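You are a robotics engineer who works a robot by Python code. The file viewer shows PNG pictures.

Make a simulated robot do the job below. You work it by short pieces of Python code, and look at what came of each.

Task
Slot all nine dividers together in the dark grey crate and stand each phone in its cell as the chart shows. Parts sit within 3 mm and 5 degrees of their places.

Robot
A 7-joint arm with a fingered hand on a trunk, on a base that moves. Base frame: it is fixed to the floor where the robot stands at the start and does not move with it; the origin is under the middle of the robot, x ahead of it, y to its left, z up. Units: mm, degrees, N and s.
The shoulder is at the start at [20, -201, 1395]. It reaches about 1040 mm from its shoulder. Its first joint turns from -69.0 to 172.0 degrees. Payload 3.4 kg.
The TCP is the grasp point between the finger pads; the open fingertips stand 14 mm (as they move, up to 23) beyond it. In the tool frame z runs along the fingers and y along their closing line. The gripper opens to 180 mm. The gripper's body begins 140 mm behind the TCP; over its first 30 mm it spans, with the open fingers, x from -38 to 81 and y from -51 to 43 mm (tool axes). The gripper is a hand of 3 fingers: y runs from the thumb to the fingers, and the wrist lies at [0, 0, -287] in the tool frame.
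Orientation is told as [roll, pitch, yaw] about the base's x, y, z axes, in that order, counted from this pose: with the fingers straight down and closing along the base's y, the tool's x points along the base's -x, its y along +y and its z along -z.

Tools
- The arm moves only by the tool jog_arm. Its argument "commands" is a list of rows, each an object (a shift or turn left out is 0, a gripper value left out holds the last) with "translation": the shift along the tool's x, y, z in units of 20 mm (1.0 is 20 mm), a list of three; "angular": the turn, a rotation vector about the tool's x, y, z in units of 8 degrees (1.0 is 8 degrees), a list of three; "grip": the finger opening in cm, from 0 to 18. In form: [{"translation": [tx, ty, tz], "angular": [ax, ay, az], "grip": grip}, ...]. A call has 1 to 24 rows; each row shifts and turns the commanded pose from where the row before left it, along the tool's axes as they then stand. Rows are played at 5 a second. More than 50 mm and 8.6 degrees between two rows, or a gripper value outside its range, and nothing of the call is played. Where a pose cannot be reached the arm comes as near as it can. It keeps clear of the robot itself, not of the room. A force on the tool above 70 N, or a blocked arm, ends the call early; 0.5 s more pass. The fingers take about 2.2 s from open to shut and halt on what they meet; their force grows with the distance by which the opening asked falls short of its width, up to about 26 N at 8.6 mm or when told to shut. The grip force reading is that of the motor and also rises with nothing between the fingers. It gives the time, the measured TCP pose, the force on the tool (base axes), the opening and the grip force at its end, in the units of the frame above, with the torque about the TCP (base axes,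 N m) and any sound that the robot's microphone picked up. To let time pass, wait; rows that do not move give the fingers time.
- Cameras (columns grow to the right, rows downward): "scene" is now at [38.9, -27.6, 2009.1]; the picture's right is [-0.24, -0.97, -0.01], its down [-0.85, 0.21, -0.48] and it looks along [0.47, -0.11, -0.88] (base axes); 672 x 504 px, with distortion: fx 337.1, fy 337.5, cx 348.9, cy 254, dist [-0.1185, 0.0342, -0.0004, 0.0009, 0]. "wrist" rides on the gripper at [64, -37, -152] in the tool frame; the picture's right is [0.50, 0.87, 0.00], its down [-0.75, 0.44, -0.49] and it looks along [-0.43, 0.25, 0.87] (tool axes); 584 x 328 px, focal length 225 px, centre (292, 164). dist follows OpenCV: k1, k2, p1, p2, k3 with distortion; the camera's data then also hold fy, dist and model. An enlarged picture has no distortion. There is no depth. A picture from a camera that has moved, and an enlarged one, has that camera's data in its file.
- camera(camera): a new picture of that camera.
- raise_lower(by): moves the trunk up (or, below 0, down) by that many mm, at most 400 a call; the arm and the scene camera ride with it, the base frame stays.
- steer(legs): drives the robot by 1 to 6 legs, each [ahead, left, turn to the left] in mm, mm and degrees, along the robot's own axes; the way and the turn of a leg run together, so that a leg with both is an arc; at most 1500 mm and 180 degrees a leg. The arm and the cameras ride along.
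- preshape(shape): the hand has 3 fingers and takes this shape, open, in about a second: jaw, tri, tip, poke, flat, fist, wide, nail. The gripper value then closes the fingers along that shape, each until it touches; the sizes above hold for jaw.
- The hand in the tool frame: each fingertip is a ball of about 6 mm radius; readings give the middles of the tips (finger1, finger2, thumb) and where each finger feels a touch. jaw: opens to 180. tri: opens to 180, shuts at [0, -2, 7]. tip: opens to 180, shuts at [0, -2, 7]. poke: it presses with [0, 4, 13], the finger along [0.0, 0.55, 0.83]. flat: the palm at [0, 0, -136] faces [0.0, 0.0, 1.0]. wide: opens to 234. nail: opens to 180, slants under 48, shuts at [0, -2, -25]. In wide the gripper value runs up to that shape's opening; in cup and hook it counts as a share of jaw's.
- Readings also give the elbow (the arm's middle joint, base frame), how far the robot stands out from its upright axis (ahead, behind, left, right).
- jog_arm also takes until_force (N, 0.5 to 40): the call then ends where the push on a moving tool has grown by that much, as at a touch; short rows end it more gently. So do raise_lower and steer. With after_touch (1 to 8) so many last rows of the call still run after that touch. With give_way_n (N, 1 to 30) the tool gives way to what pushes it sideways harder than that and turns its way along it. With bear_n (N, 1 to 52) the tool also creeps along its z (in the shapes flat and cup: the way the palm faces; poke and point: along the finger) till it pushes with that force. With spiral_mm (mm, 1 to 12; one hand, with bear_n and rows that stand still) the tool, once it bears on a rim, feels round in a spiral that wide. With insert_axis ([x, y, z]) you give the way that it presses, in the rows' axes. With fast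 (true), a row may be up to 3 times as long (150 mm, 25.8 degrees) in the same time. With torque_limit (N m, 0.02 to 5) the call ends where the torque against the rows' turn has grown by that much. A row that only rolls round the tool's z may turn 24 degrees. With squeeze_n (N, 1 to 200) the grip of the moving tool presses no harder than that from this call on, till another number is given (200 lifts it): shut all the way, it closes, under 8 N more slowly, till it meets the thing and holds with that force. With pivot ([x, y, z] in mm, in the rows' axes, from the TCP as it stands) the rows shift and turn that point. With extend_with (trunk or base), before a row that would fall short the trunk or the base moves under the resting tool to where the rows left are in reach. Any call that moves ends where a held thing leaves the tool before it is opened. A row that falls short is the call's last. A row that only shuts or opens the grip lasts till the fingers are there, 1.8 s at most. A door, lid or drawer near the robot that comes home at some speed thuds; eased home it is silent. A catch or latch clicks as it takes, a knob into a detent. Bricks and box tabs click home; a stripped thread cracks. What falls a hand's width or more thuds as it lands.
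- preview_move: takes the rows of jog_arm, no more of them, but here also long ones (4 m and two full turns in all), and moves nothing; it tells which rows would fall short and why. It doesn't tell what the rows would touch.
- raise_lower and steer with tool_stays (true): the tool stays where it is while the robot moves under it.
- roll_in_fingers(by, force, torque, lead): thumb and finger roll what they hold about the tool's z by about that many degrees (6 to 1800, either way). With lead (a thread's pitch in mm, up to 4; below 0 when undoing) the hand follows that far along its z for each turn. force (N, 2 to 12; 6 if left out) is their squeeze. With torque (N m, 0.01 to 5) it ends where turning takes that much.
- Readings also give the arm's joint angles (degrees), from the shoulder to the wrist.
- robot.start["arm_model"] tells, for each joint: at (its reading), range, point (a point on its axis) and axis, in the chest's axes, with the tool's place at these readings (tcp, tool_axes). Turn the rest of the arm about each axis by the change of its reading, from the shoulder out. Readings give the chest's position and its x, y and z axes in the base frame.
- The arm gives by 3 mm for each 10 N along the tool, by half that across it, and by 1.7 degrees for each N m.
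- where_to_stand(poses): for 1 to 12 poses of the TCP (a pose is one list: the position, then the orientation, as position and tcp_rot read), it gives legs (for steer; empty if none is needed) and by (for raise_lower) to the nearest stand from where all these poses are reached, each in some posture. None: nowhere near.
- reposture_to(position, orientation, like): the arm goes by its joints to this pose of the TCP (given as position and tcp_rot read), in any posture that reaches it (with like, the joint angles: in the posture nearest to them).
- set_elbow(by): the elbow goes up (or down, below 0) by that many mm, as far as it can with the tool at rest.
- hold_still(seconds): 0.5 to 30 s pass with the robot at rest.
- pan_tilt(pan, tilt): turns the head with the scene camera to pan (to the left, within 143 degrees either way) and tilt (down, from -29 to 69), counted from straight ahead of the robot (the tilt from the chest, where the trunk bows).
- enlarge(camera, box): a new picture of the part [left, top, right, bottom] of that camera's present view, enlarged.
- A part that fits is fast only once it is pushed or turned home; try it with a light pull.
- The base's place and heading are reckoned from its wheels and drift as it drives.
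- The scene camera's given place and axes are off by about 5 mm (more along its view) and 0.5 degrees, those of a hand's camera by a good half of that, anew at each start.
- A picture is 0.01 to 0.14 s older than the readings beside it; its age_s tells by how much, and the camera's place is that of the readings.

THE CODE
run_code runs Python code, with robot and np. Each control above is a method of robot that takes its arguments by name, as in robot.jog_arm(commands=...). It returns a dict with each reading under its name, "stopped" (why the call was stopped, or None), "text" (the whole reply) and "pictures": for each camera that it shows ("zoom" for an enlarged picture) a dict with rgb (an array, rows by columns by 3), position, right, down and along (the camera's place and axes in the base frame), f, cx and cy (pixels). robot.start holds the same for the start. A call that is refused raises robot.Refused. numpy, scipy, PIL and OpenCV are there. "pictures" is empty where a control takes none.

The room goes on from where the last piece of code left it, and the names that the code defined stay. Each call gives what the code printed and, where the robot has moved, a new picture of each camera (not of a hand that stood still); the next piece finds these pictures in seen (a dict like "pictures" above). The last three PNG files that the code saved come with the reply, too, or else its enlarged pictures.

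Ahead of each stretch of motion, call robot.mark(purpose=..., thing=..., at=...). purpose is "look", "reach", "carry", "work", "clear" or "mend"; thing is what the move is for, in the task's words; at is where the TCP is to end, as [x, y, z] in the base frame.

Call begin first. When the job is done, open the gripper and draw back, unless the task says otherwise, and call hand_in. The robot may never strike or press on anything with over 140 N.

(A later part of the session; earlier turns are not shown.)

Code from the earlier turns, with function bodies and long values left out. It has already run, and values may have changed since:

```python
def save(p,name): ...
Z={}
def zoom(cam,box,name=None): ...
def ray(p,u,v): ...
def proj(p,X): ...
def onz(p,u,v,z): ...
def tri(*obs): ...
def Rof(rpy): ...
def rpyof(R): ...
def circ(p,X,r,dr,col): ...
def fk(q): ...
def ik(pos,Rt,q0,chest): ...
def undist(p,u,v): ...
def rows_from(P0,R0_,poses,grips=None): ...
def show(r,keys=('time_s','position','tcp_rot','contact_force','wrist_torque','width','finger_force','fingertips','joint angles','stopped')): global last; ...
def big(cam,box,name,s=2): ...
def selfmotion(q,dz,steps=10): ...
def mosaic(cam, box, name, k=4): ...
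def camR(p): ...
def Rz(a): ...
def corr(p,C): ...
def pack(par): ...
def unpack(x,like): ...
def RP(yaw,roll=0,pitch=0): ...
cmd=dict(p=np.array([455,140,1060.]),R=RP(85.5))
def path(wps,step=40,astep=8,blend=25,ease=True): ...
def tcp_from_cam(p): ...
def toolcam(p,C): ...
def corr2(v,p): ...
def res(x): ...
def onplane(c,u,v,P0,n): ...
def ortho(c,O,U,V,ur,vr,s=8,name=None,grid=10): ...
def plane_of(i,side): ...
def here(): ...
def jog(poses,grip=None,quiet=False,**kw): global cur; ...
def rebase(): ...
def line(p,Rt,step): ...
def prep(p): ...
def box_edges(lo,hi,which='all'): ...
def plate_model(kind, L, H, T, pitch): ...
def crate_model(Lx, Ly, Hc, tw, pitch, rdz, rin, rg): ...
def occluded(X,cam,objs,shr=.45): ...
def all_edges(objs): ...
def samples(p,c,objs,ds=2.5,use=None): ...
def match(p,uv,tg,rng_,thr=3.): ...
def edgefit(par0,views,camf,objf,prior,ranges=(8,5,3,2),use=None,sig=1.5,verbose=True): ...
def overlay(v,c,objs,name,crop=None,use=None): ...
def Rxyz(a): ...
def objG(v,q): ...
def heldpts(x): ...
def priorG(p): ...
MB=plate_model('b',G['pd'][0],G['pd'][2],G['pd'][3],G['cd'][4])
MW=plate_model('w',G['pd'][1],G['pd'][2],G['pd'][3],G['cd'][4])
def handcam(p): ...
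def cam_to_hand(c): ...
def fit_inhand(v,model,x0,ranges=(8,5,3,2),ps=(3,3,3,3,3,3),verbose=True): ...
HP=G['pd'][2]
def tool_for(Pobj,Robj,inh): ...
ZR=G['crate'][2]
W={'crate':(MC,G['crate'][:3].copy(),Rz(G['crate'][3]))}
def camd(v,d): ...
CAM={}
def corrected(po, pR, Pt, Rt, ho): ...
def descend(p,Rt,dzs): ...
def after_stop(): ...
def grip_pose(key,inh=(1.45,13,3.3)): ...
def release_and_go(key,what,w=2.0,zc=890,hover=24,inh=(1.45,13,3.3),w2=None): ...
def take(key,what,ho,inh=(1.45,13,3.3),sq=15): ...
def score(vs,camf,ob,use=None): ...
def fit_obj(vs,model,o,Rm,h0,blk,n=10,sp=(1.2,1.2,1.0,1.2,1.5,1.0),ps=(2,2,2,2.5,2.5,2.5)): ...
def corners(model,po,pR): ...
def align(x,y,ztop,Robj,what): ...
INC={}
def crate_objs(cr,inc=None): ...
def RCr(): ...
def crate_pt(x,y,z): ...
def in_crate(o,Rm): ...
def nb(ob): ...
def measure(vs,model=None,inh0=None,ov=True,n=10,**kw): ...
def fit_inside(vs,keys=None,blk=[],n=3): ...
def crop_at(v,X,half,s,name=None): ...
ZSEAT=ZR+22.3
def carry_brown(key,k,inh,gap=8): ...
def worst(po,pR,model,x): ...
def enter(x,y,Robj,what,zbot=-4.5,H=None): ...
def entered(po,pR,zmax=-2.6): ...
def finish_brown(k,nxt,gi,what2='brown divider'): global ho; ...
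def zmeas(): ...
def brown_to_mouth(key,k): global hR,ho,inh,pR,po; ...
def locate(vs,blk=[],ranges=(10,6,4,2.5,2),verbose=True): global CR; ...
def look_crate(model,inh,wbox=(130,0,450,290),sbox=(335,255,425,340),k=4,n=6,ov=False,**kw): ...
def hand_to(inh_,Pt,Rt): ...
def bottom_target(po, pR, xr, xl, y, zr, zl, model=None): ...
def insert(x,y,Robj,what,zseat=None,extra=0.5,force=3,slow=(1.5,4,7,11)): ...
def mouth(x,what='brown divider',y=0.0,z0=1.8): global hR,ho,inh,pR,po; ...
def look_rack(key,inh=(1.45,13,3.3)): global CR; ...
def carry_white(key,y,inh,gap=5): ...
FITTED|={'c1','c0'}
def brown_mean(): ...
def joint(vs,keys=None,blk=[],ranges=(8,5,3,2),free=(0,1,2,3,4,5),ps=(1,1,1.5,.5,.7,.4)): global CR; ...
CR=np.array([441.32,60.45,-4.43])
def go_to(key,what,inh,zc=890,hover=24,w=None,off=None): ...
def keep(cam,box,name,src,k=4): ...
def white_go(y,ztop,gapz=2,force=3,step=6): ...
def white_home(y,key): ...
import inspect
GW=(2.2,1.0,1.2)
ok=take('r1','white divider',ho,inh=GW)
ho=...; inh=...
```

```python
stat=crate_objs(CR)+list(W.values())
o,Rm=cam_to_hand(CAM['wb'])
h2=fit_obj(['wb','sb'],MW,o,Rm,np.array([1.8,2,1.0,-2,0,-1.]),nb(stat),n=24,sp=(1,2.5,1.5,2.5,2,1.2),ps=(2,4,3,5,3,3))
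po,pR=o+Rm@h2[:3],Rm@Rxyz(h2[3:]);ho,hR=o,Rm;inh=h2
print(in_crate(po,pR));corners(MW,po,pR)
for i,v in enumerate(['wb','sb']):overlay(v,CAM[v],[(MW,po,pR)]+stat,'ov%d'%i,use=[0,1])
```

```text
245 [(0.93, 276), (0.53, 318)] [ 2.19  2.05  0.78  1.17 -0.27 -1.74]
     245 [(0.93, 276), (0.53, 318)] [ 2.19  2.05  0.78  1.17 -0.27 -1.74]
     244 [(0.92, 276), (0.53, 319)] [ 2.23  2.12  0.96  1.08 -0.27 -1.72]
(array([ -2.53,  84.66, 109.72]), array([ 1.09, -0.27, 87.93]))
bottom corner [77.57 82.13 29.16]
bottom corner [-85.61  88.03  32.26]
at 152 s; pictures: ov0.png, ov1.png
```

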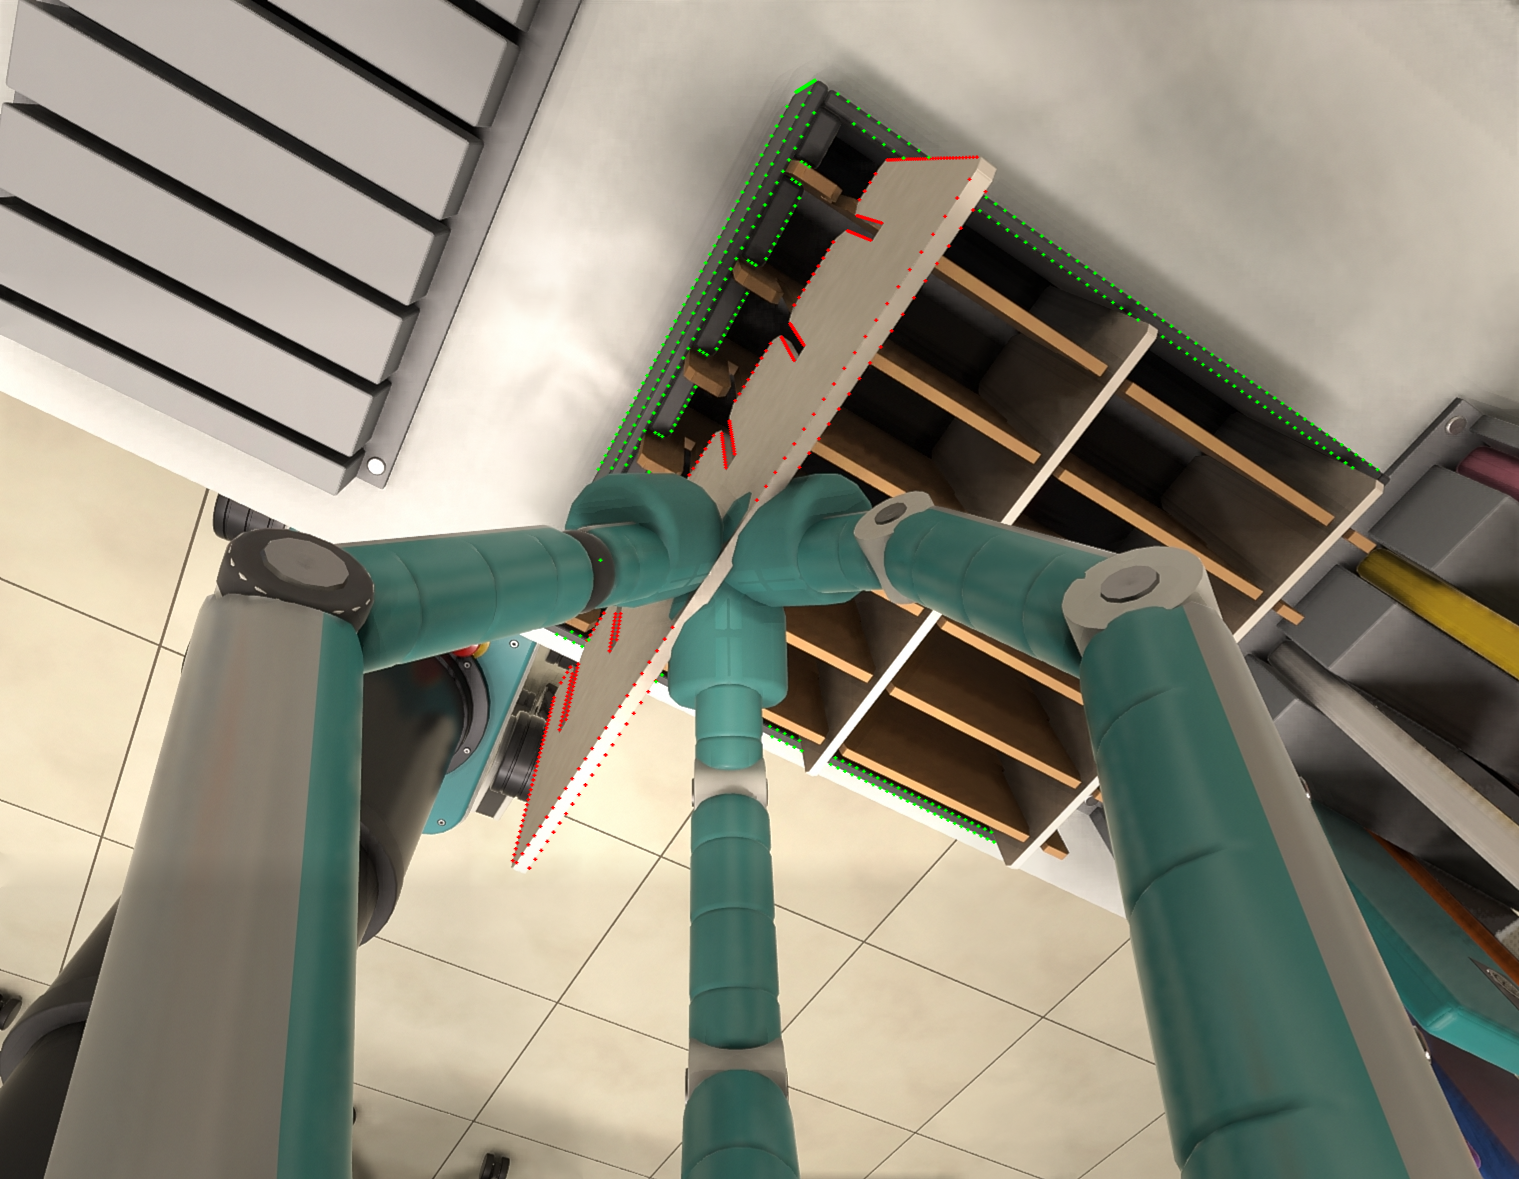

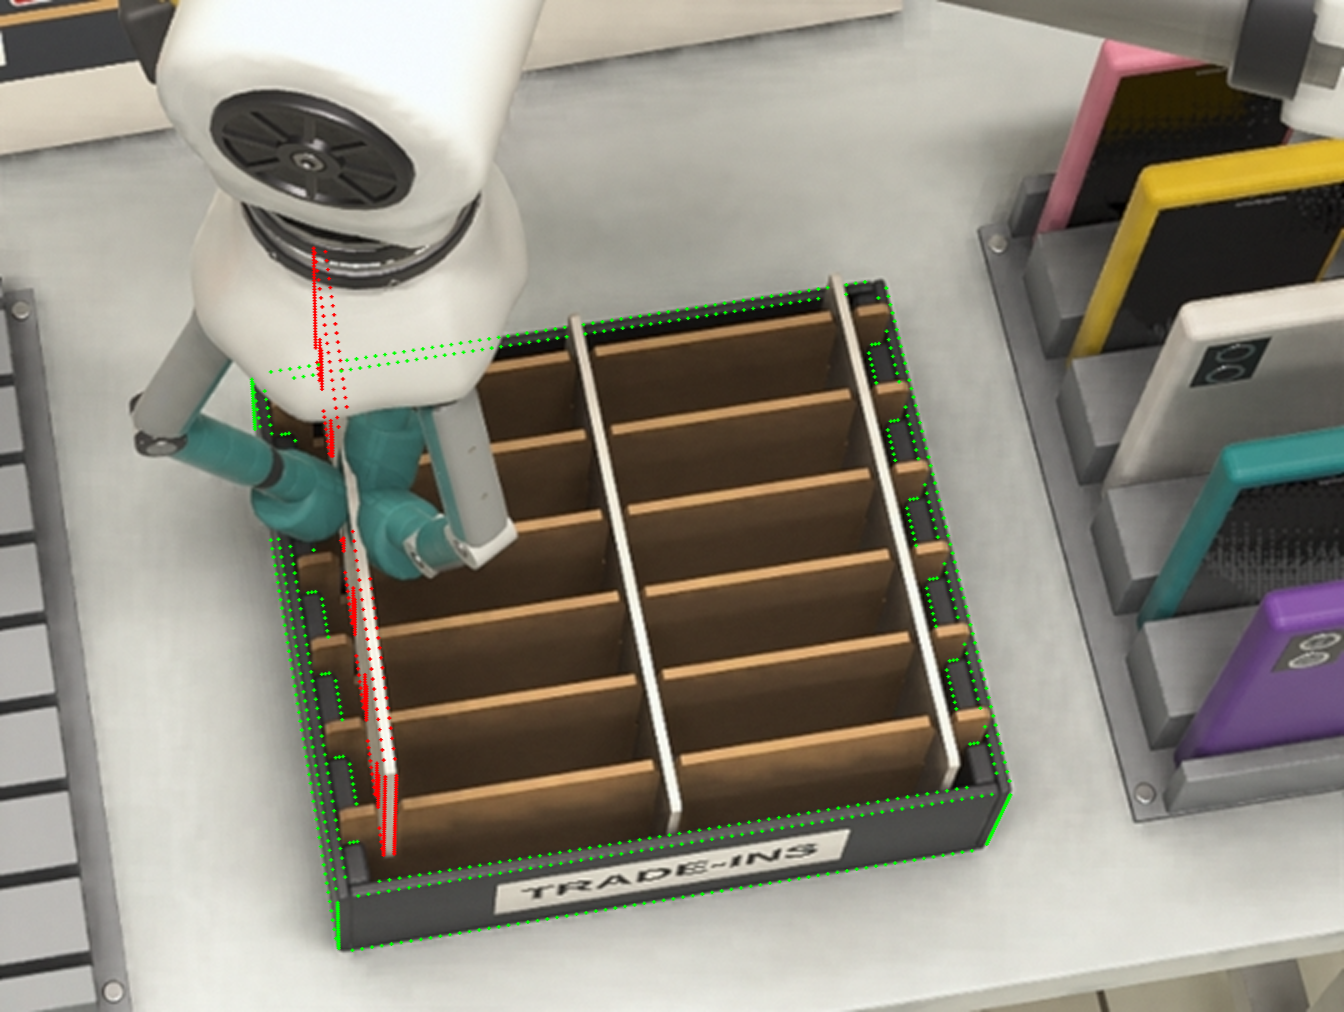

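```python
print(brown_mean())
ok=white_go(84.3,ZR+3.5+HP,gapz=4)
inh,po,pR,ho,hR=look_crate(MW,inh,wbox=(130,0,480,290),n=5,ov=True)
```

```text
(np.float64(-0.1990733097512436), np.float64(0.6926711695898642))
shift [2.55 0.21 0.05] [  0.3    1.08 177.61]
{'time_s': 154.0, 'position': [449.6, 141.7, 906.9], 'tcp_rot': [0.3, 0.9, 177.3], 'contact_force': [-0.6, 0.9, -0.3], 'wrist_torque': [0.01, 0.01, 0.0], 'width': 1.9, 'finger_force': 15.3, 'fingertips': [[2.7, 2.9, 7.3], [-4.9, 2.8, 8.2], [-0.1, -6.6, 6.8]], 'stopped': None}
  >> ['touch: [-, -, [0.4, -4.1, 7.5]]', "joints allow a turn about the tool's z of: [230.0, -150.0]"]
  cmd [449.86 143.67 907.49] [  0.3    1.08 177.61]  camTCP [449.2  143.39 906.43] [  0.23   0.93 177.35]
went 28.008561778163767 of 27.19672657618412
crate [441.32  61.26  -4.46] moved [-0.3  -0.21  0.  ] fit [(0.81, 1501), (0.73, 2167)] cam shifts [[-0.94, -0.21, 0.47, 0.06, -0.03, -0.06], [0.5, 0.13, -0.58, 0.03, 0.0, 0.01]]
     227 [(0.92, 255), (0.53, 291)] [ 2.18  2.04  0.77  1.2  -0.25 -1.81]
     226 [(0.92, 255), (0.53, 291)] [ 2.18  2.04  0.76  1.2  -0.25 -1.81]
     86 [(0.49, 252), (0.43, 297)] [ 2.26 -0.08  1.23 -0.4  -0.09 -1.42]
hand-cmd [-1.56 -0.28 -0.65] object in crate frame [-1.54 84.54 81.25] [ 0.24 -0.11 89.94]
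bottom corner [79.79 84.6   1.89]
bottom corner [-83.53  84.78   2.57]
at 154 s; pictures: scene, wrist, sb.png, ov0.png, ov1.png
```

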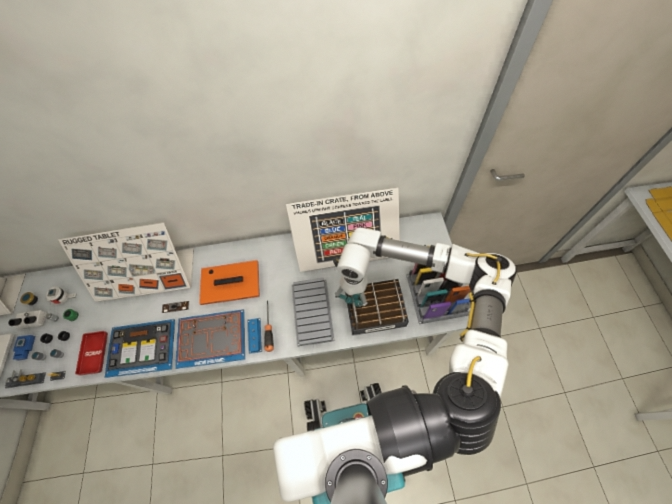

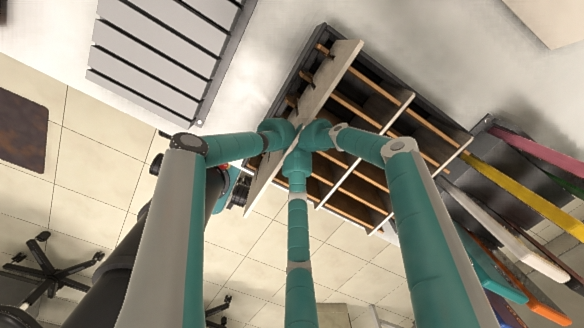

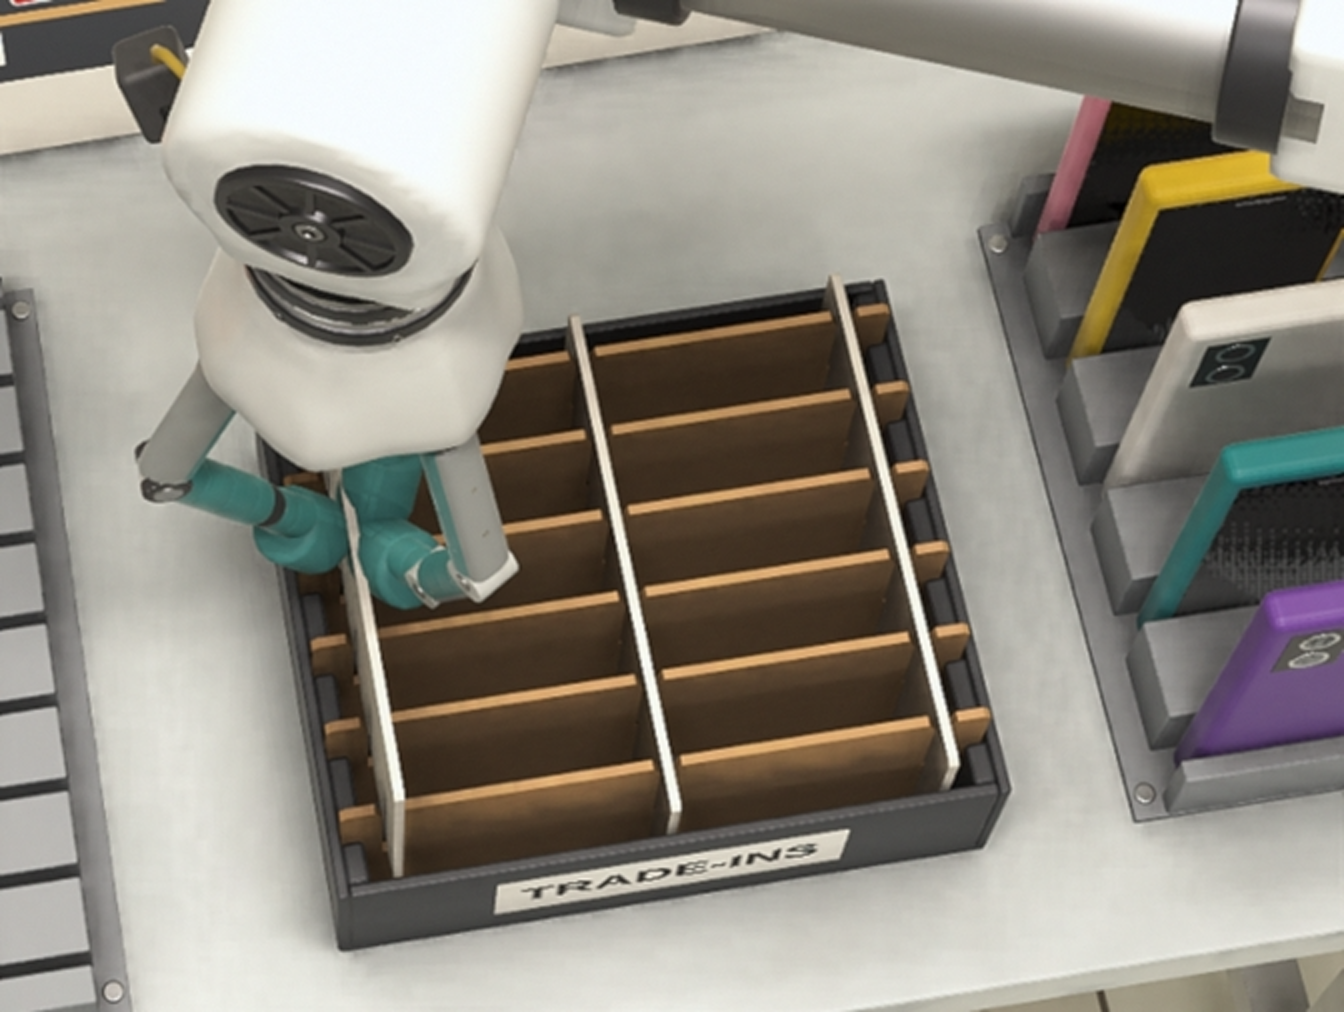

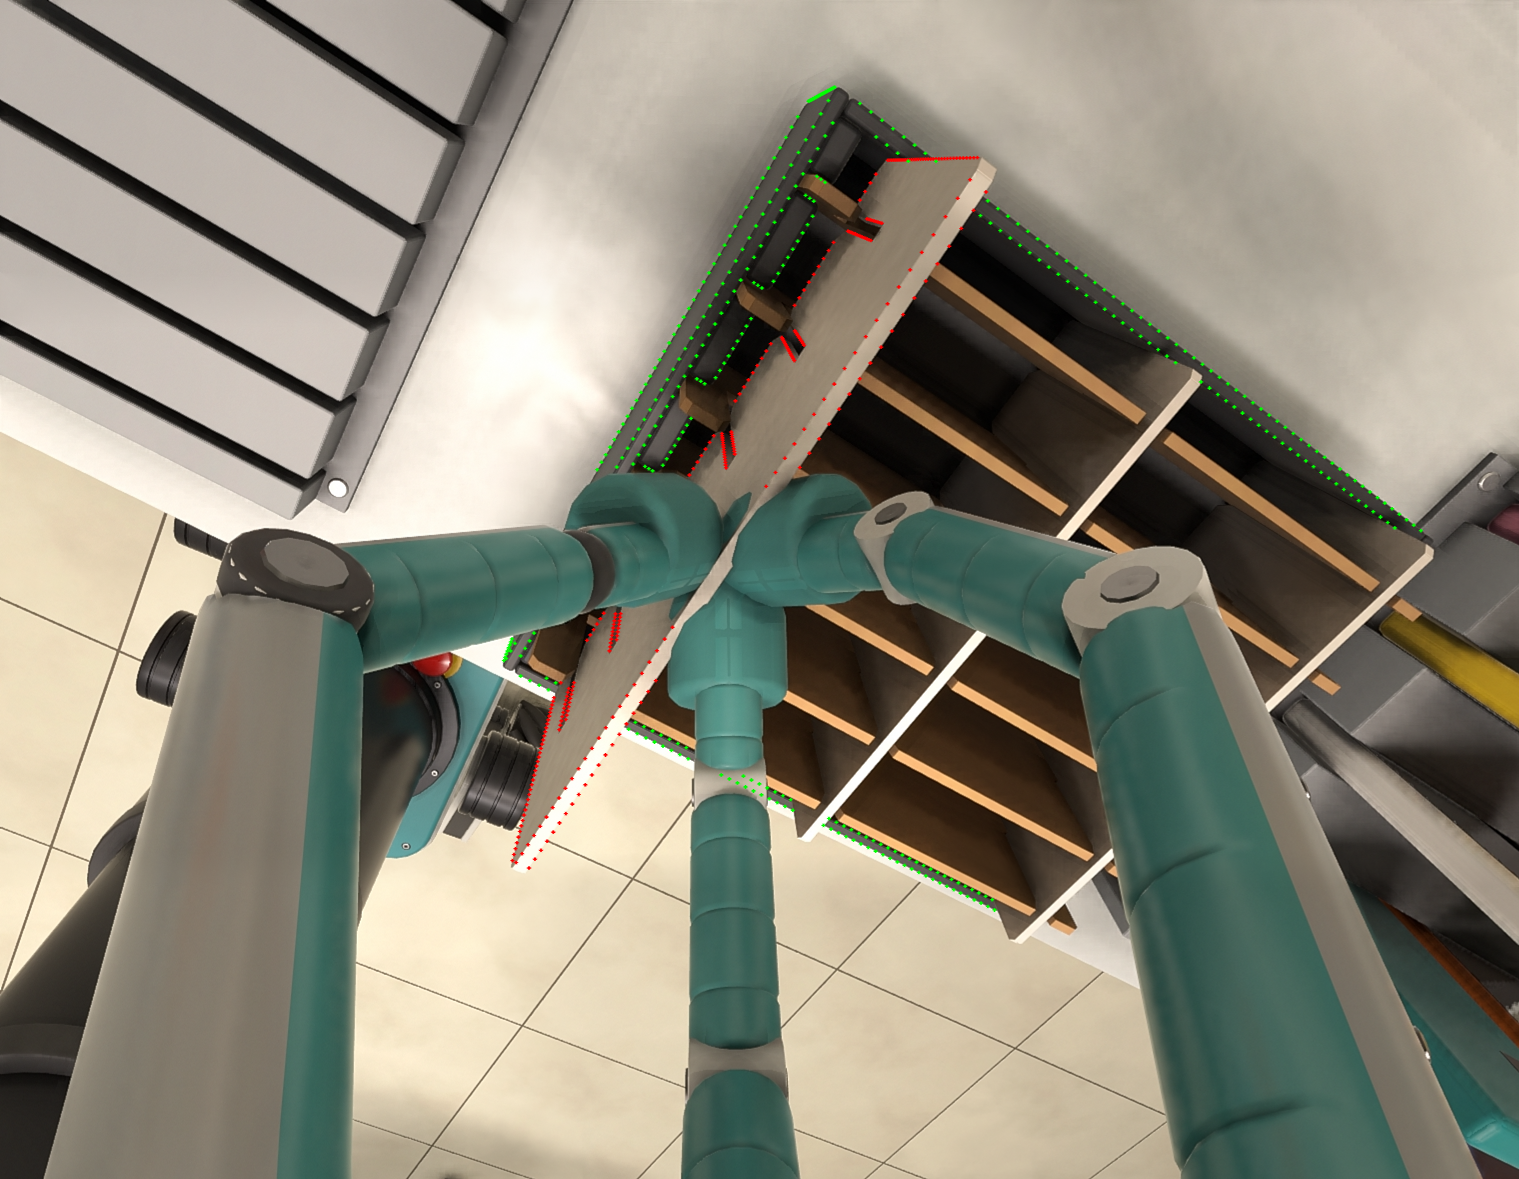

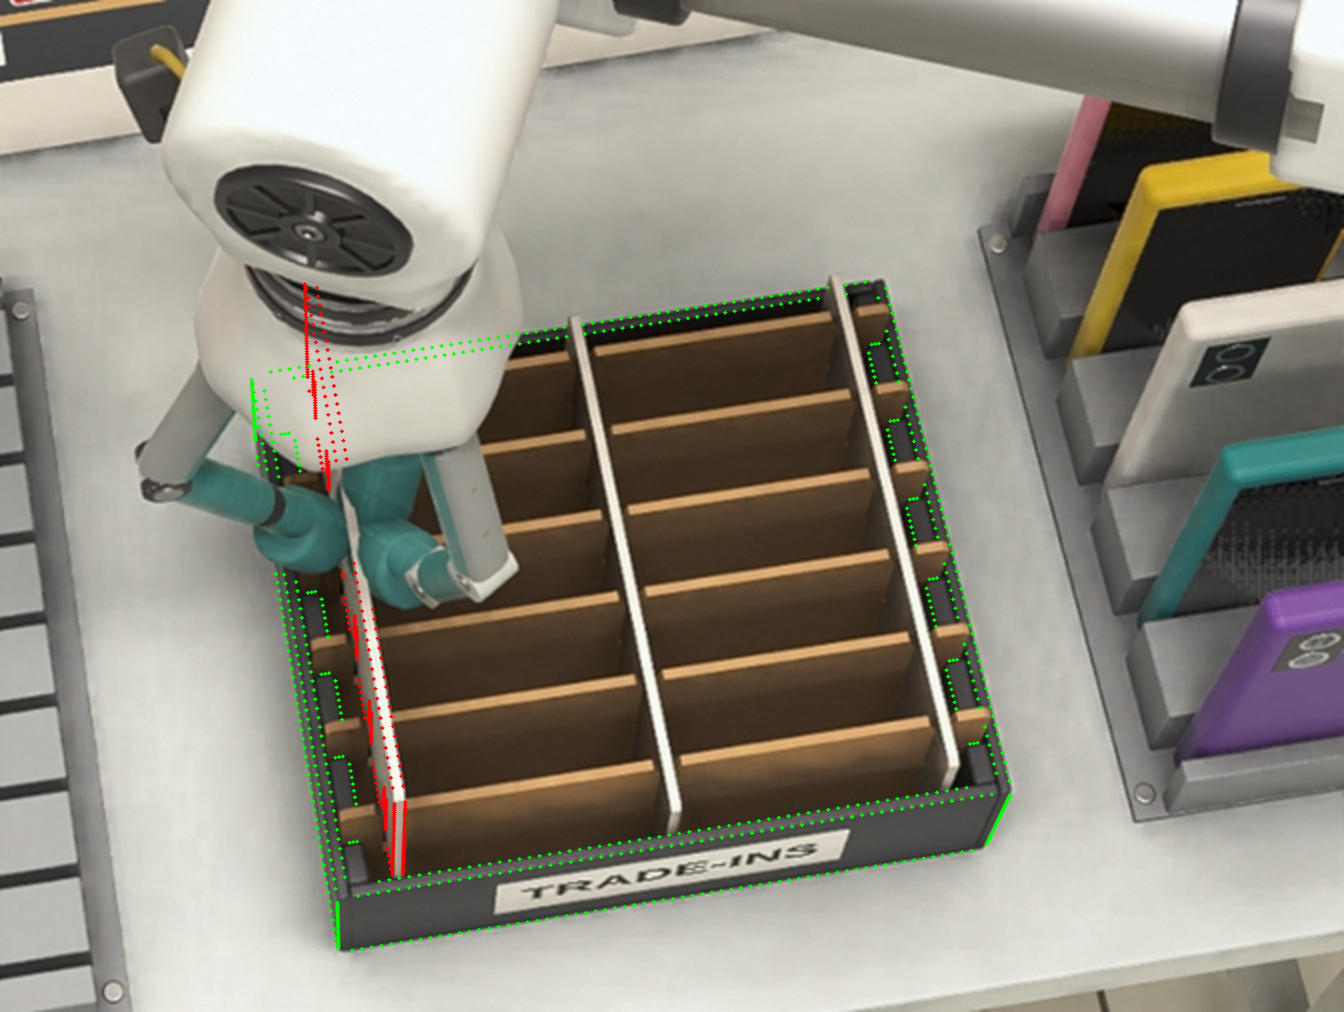

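```python
ok=white_home(84.3,'wL');print(ok)
```

```text
shift [1.48 0.34 0.01] [  0.42   1.31 177.68]
{'time_s': 156.9, 'position': [451.1, 142.0, 860.7], 'tcp_rot': [0.3, 0.9, 177.3], 'contact_force': [0.6, -0.6, -0.3], 'wrist_torque': [0.02, 0.02, -0.01], 'width': 1.9, 'finger_force': 15.3, 'fingertips': [[2.7, 2.9, 7.3], [-4.9, 2.8, 8.2], [-0.1, -6.6, 6.8]], 'stopped': None}
  >> ['touch: [-, -, [-0.3, -3.8, 6.9]]', "joints allow a turn about the tool's z of: [240.0, -150.0]"]
  cmd [451.34 144.01 860.32] [  0.42   1.31 177.68]  camTCP [451.71 141.59 860.48] [  0.17   0.94 177.3 ]
went 46.07500774238201 of 47.18061940976747
{'time_s': 158.2, 'position': [451.1, 142.0, 861.0], 'tcp_rot': [0.3, 0.9, 177.3], 'contact_force': [-0.2, -0.3, 1.5], 'wrist_torque': [-0.02, -0.01, 0.0], 'width': 11.0, 'finger_force': 0.1, 'fingertips': [[8.8, 5.8, 7.2], [-9.3, 6.3, 7.1], [0.7, -12.0, 7.6]], 'stopped': None}
  >> ['mean force: [-0.03, 0.1, 0.03]', 'touch: [[8.8, 4.6, 14.1], -, -]', "joints allow a turn about the tool's z of: [240.0, -150.0]"]
  cmd [451.34 144.01 860.32] [  0.42   1.31 177.68]  camTCP [451.69 141.65 860.85] [  0.18   0.97 177.31]
fit [(0.84, 1717), (0.68, 2432)] crate [441.5   60.44  -4.48] [ 0.18 -0.82 -0.03] [[-1.1, 0.63, 0.28, 0.04, -0.09, 0.01], [0.52, -0.21, -0.7, 0.01, -0.01, -0.0]]
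   c5 [66.74  0.68 22.32  0.05 -0.01 -0.01]
   c4 [39.94  0.68 22.24  0.05  0.13  0.01]
   c3 [14.22  1.   22.26  0.04  0.78 -0.01]
   c2 [-13.63   0.7   22.15   0.02  -0.4   -0.03]
   c1 [-40.37   0.78  22.16  -0.02  -0.05  -0.01]
   c0 [-67.27   0.74  22.19   0.     0.28   0.13]
   wM [-0.05  0.48 21.99  0.02 -0.06 89.92]
   wR [  0.15 -83.99  22.2    0.     0.    90.  ]
   wL [-0.08 84.96 22.2   0.    0.   90.  ]
     150 [(0.86, 165), (0.61, 187)] [-0.11 85.01 22.48 -0.01  0.02 90.  ]
     150 [(0.86, 165), (0.61, 187)] [-0.11 85.01 22.47 -0.01  0.03 90.  ]
     106 [(0.64, 168), (0.56, 190)] [ 0.7  84.99 22.31  0.16  2.89 89.92]
True
at 158 s; pictures: scene, wrist, sb.png, wb.png
```

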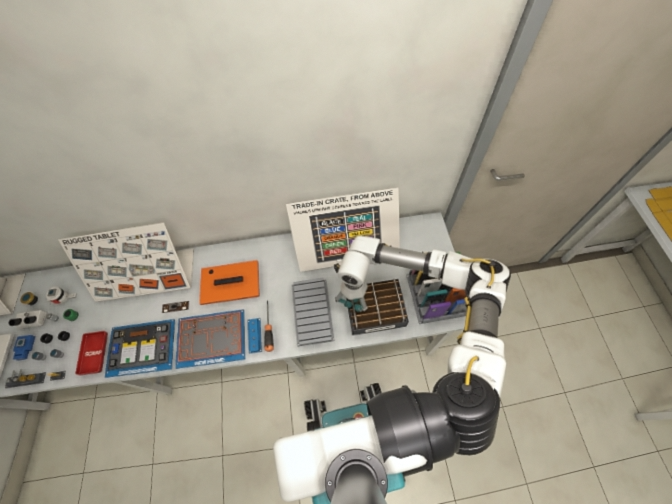

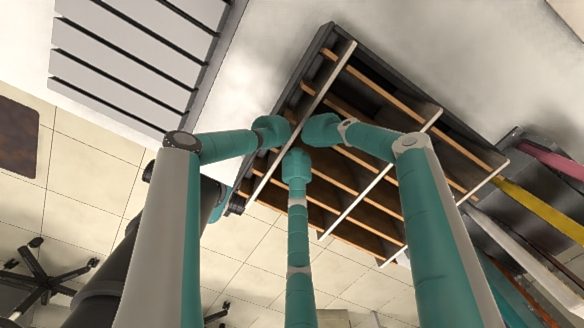

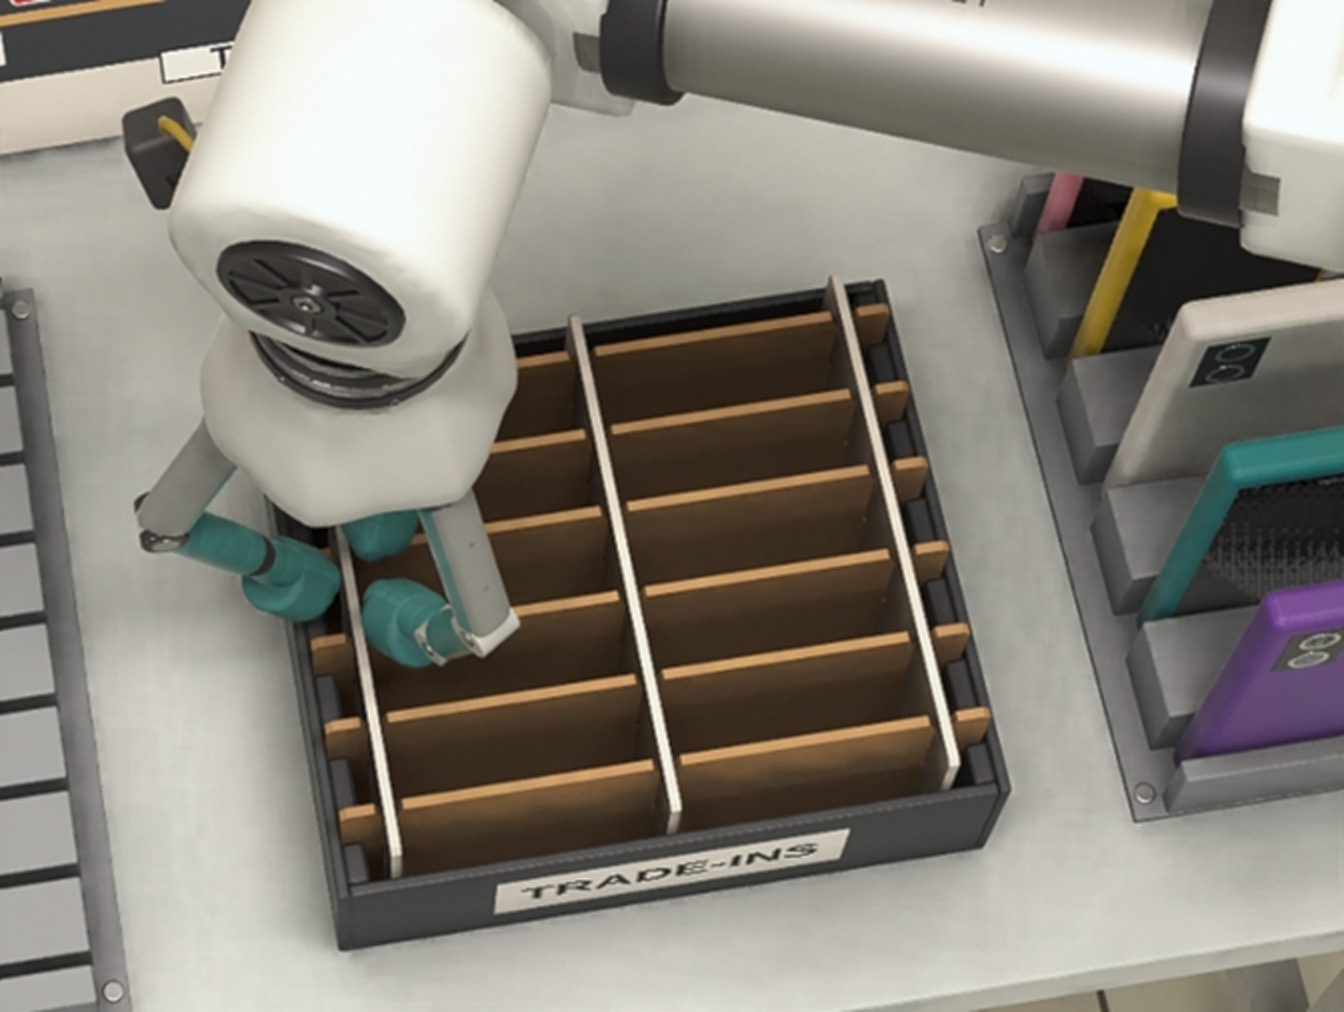

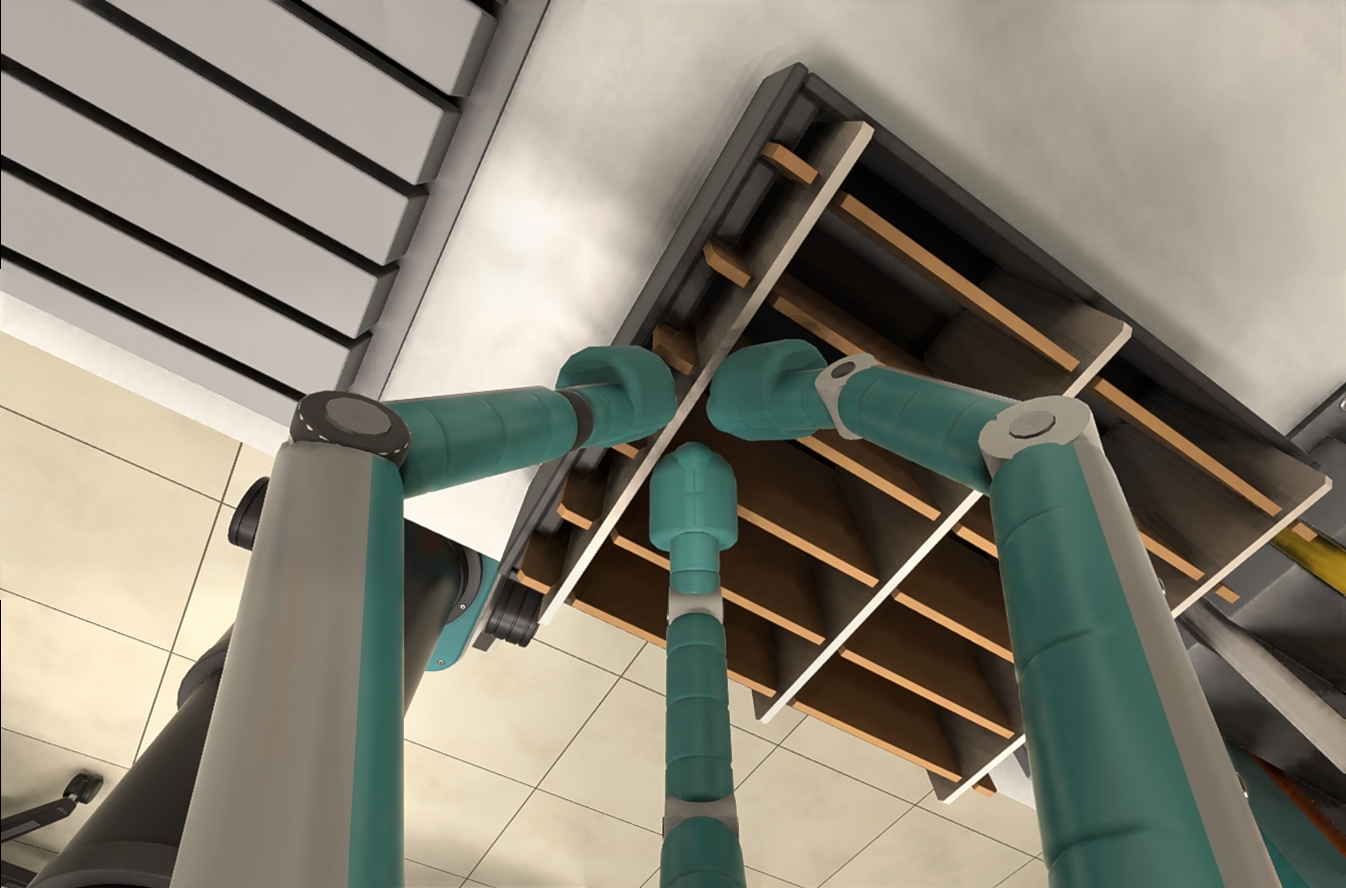

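```python
print([ (k,Z[k]['cam'],round(Z[k]['t']),k in CAM) for k in Z])
for n in ['wph1','sph1','wph2']: save(Z[n],n+'.png')
print(MB[0][:2] if isinstance(MB[0],list) else MB[0], MB[1]); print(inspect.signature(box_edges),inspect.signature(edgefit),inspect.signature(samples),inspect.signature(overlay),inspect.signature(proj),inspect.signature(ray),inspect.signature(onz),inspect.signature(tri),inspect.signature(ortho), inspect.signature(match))
```

```text
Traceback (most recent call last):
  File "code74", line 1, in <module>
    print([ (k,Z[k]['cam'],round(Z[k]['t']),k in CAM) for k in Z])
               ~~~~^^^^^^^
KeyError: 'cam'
at 158 s; pictures: none, as the robot has not moved
```

```python
print([ (k,Z[k].get('cam'),Z[k].get('t'),k in CAM) for k in Z])
for n in ['wph1','sph1','wph2']: save(Z[n],n+'.png')
print(MB[0][:2], MB[1]); 
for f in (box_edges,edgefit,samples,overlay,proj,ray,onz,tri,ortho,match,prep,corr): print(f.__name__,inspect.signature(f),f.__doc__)
```

```text
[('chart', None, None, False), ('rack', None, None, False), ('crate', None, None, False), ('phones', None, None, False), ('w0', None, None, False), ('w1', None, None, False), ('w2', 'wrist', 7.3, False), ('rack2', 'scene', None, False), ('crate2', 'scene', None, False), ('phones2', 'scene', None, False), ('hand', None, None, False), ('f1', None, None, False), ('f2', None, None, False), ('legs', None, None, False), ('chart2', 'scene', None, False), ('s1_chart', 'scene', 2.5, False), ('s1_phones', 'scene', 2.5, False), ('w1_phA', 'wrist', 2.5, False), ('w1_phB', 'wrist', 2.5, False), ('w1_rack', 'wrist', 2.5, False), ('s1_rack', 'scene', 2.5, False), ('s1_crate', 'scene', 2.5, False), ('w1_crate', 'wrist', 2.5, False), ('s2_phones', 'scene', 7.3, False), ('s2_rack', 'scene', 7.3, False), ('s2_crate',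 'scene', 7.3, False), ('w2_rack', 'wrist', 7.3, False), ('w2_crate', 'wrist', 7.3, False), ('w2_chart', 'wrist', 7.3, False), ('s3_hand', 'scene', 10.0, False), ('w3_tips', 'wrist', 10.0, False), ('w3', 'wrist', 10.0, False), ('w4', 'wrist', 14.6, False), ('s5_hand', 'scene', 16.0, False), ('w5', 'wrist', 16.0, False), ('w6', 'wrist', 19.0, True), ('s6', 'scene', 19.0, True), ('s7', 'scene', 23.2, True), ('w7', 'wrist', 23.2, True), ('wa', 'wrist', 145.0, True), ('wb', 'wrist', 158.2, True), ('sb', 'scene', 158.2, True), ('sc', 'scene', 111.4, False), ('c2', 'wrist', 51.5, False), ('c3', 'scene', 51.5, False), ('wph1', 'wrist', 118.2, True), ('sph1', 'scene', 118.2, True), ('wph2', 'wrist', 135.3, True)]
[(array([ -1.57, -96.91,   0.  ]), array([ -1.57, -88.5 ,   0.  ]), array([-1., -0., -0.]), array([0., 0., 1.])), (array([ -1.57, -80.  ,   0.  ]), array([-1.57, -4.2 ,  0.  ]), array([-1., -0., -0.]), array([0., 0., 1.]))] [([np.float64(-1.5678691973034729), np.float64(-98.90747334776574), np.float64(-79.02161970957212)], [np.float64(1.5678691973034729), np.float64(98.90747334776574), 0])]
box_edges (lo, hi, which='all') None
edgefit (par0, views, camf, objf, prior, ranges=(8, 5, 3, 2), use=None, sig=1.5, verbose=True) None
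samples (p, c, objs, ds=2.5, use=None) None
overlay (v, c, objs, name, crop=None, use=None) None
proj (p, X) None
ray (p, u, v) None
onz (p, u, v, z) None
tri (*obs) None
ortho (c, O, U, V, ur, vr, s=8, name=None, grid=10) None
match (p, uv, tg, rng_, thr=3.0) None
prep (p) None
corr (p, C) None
at 158 s; pictures: wph1.png, sph1.png, wph2.png
```

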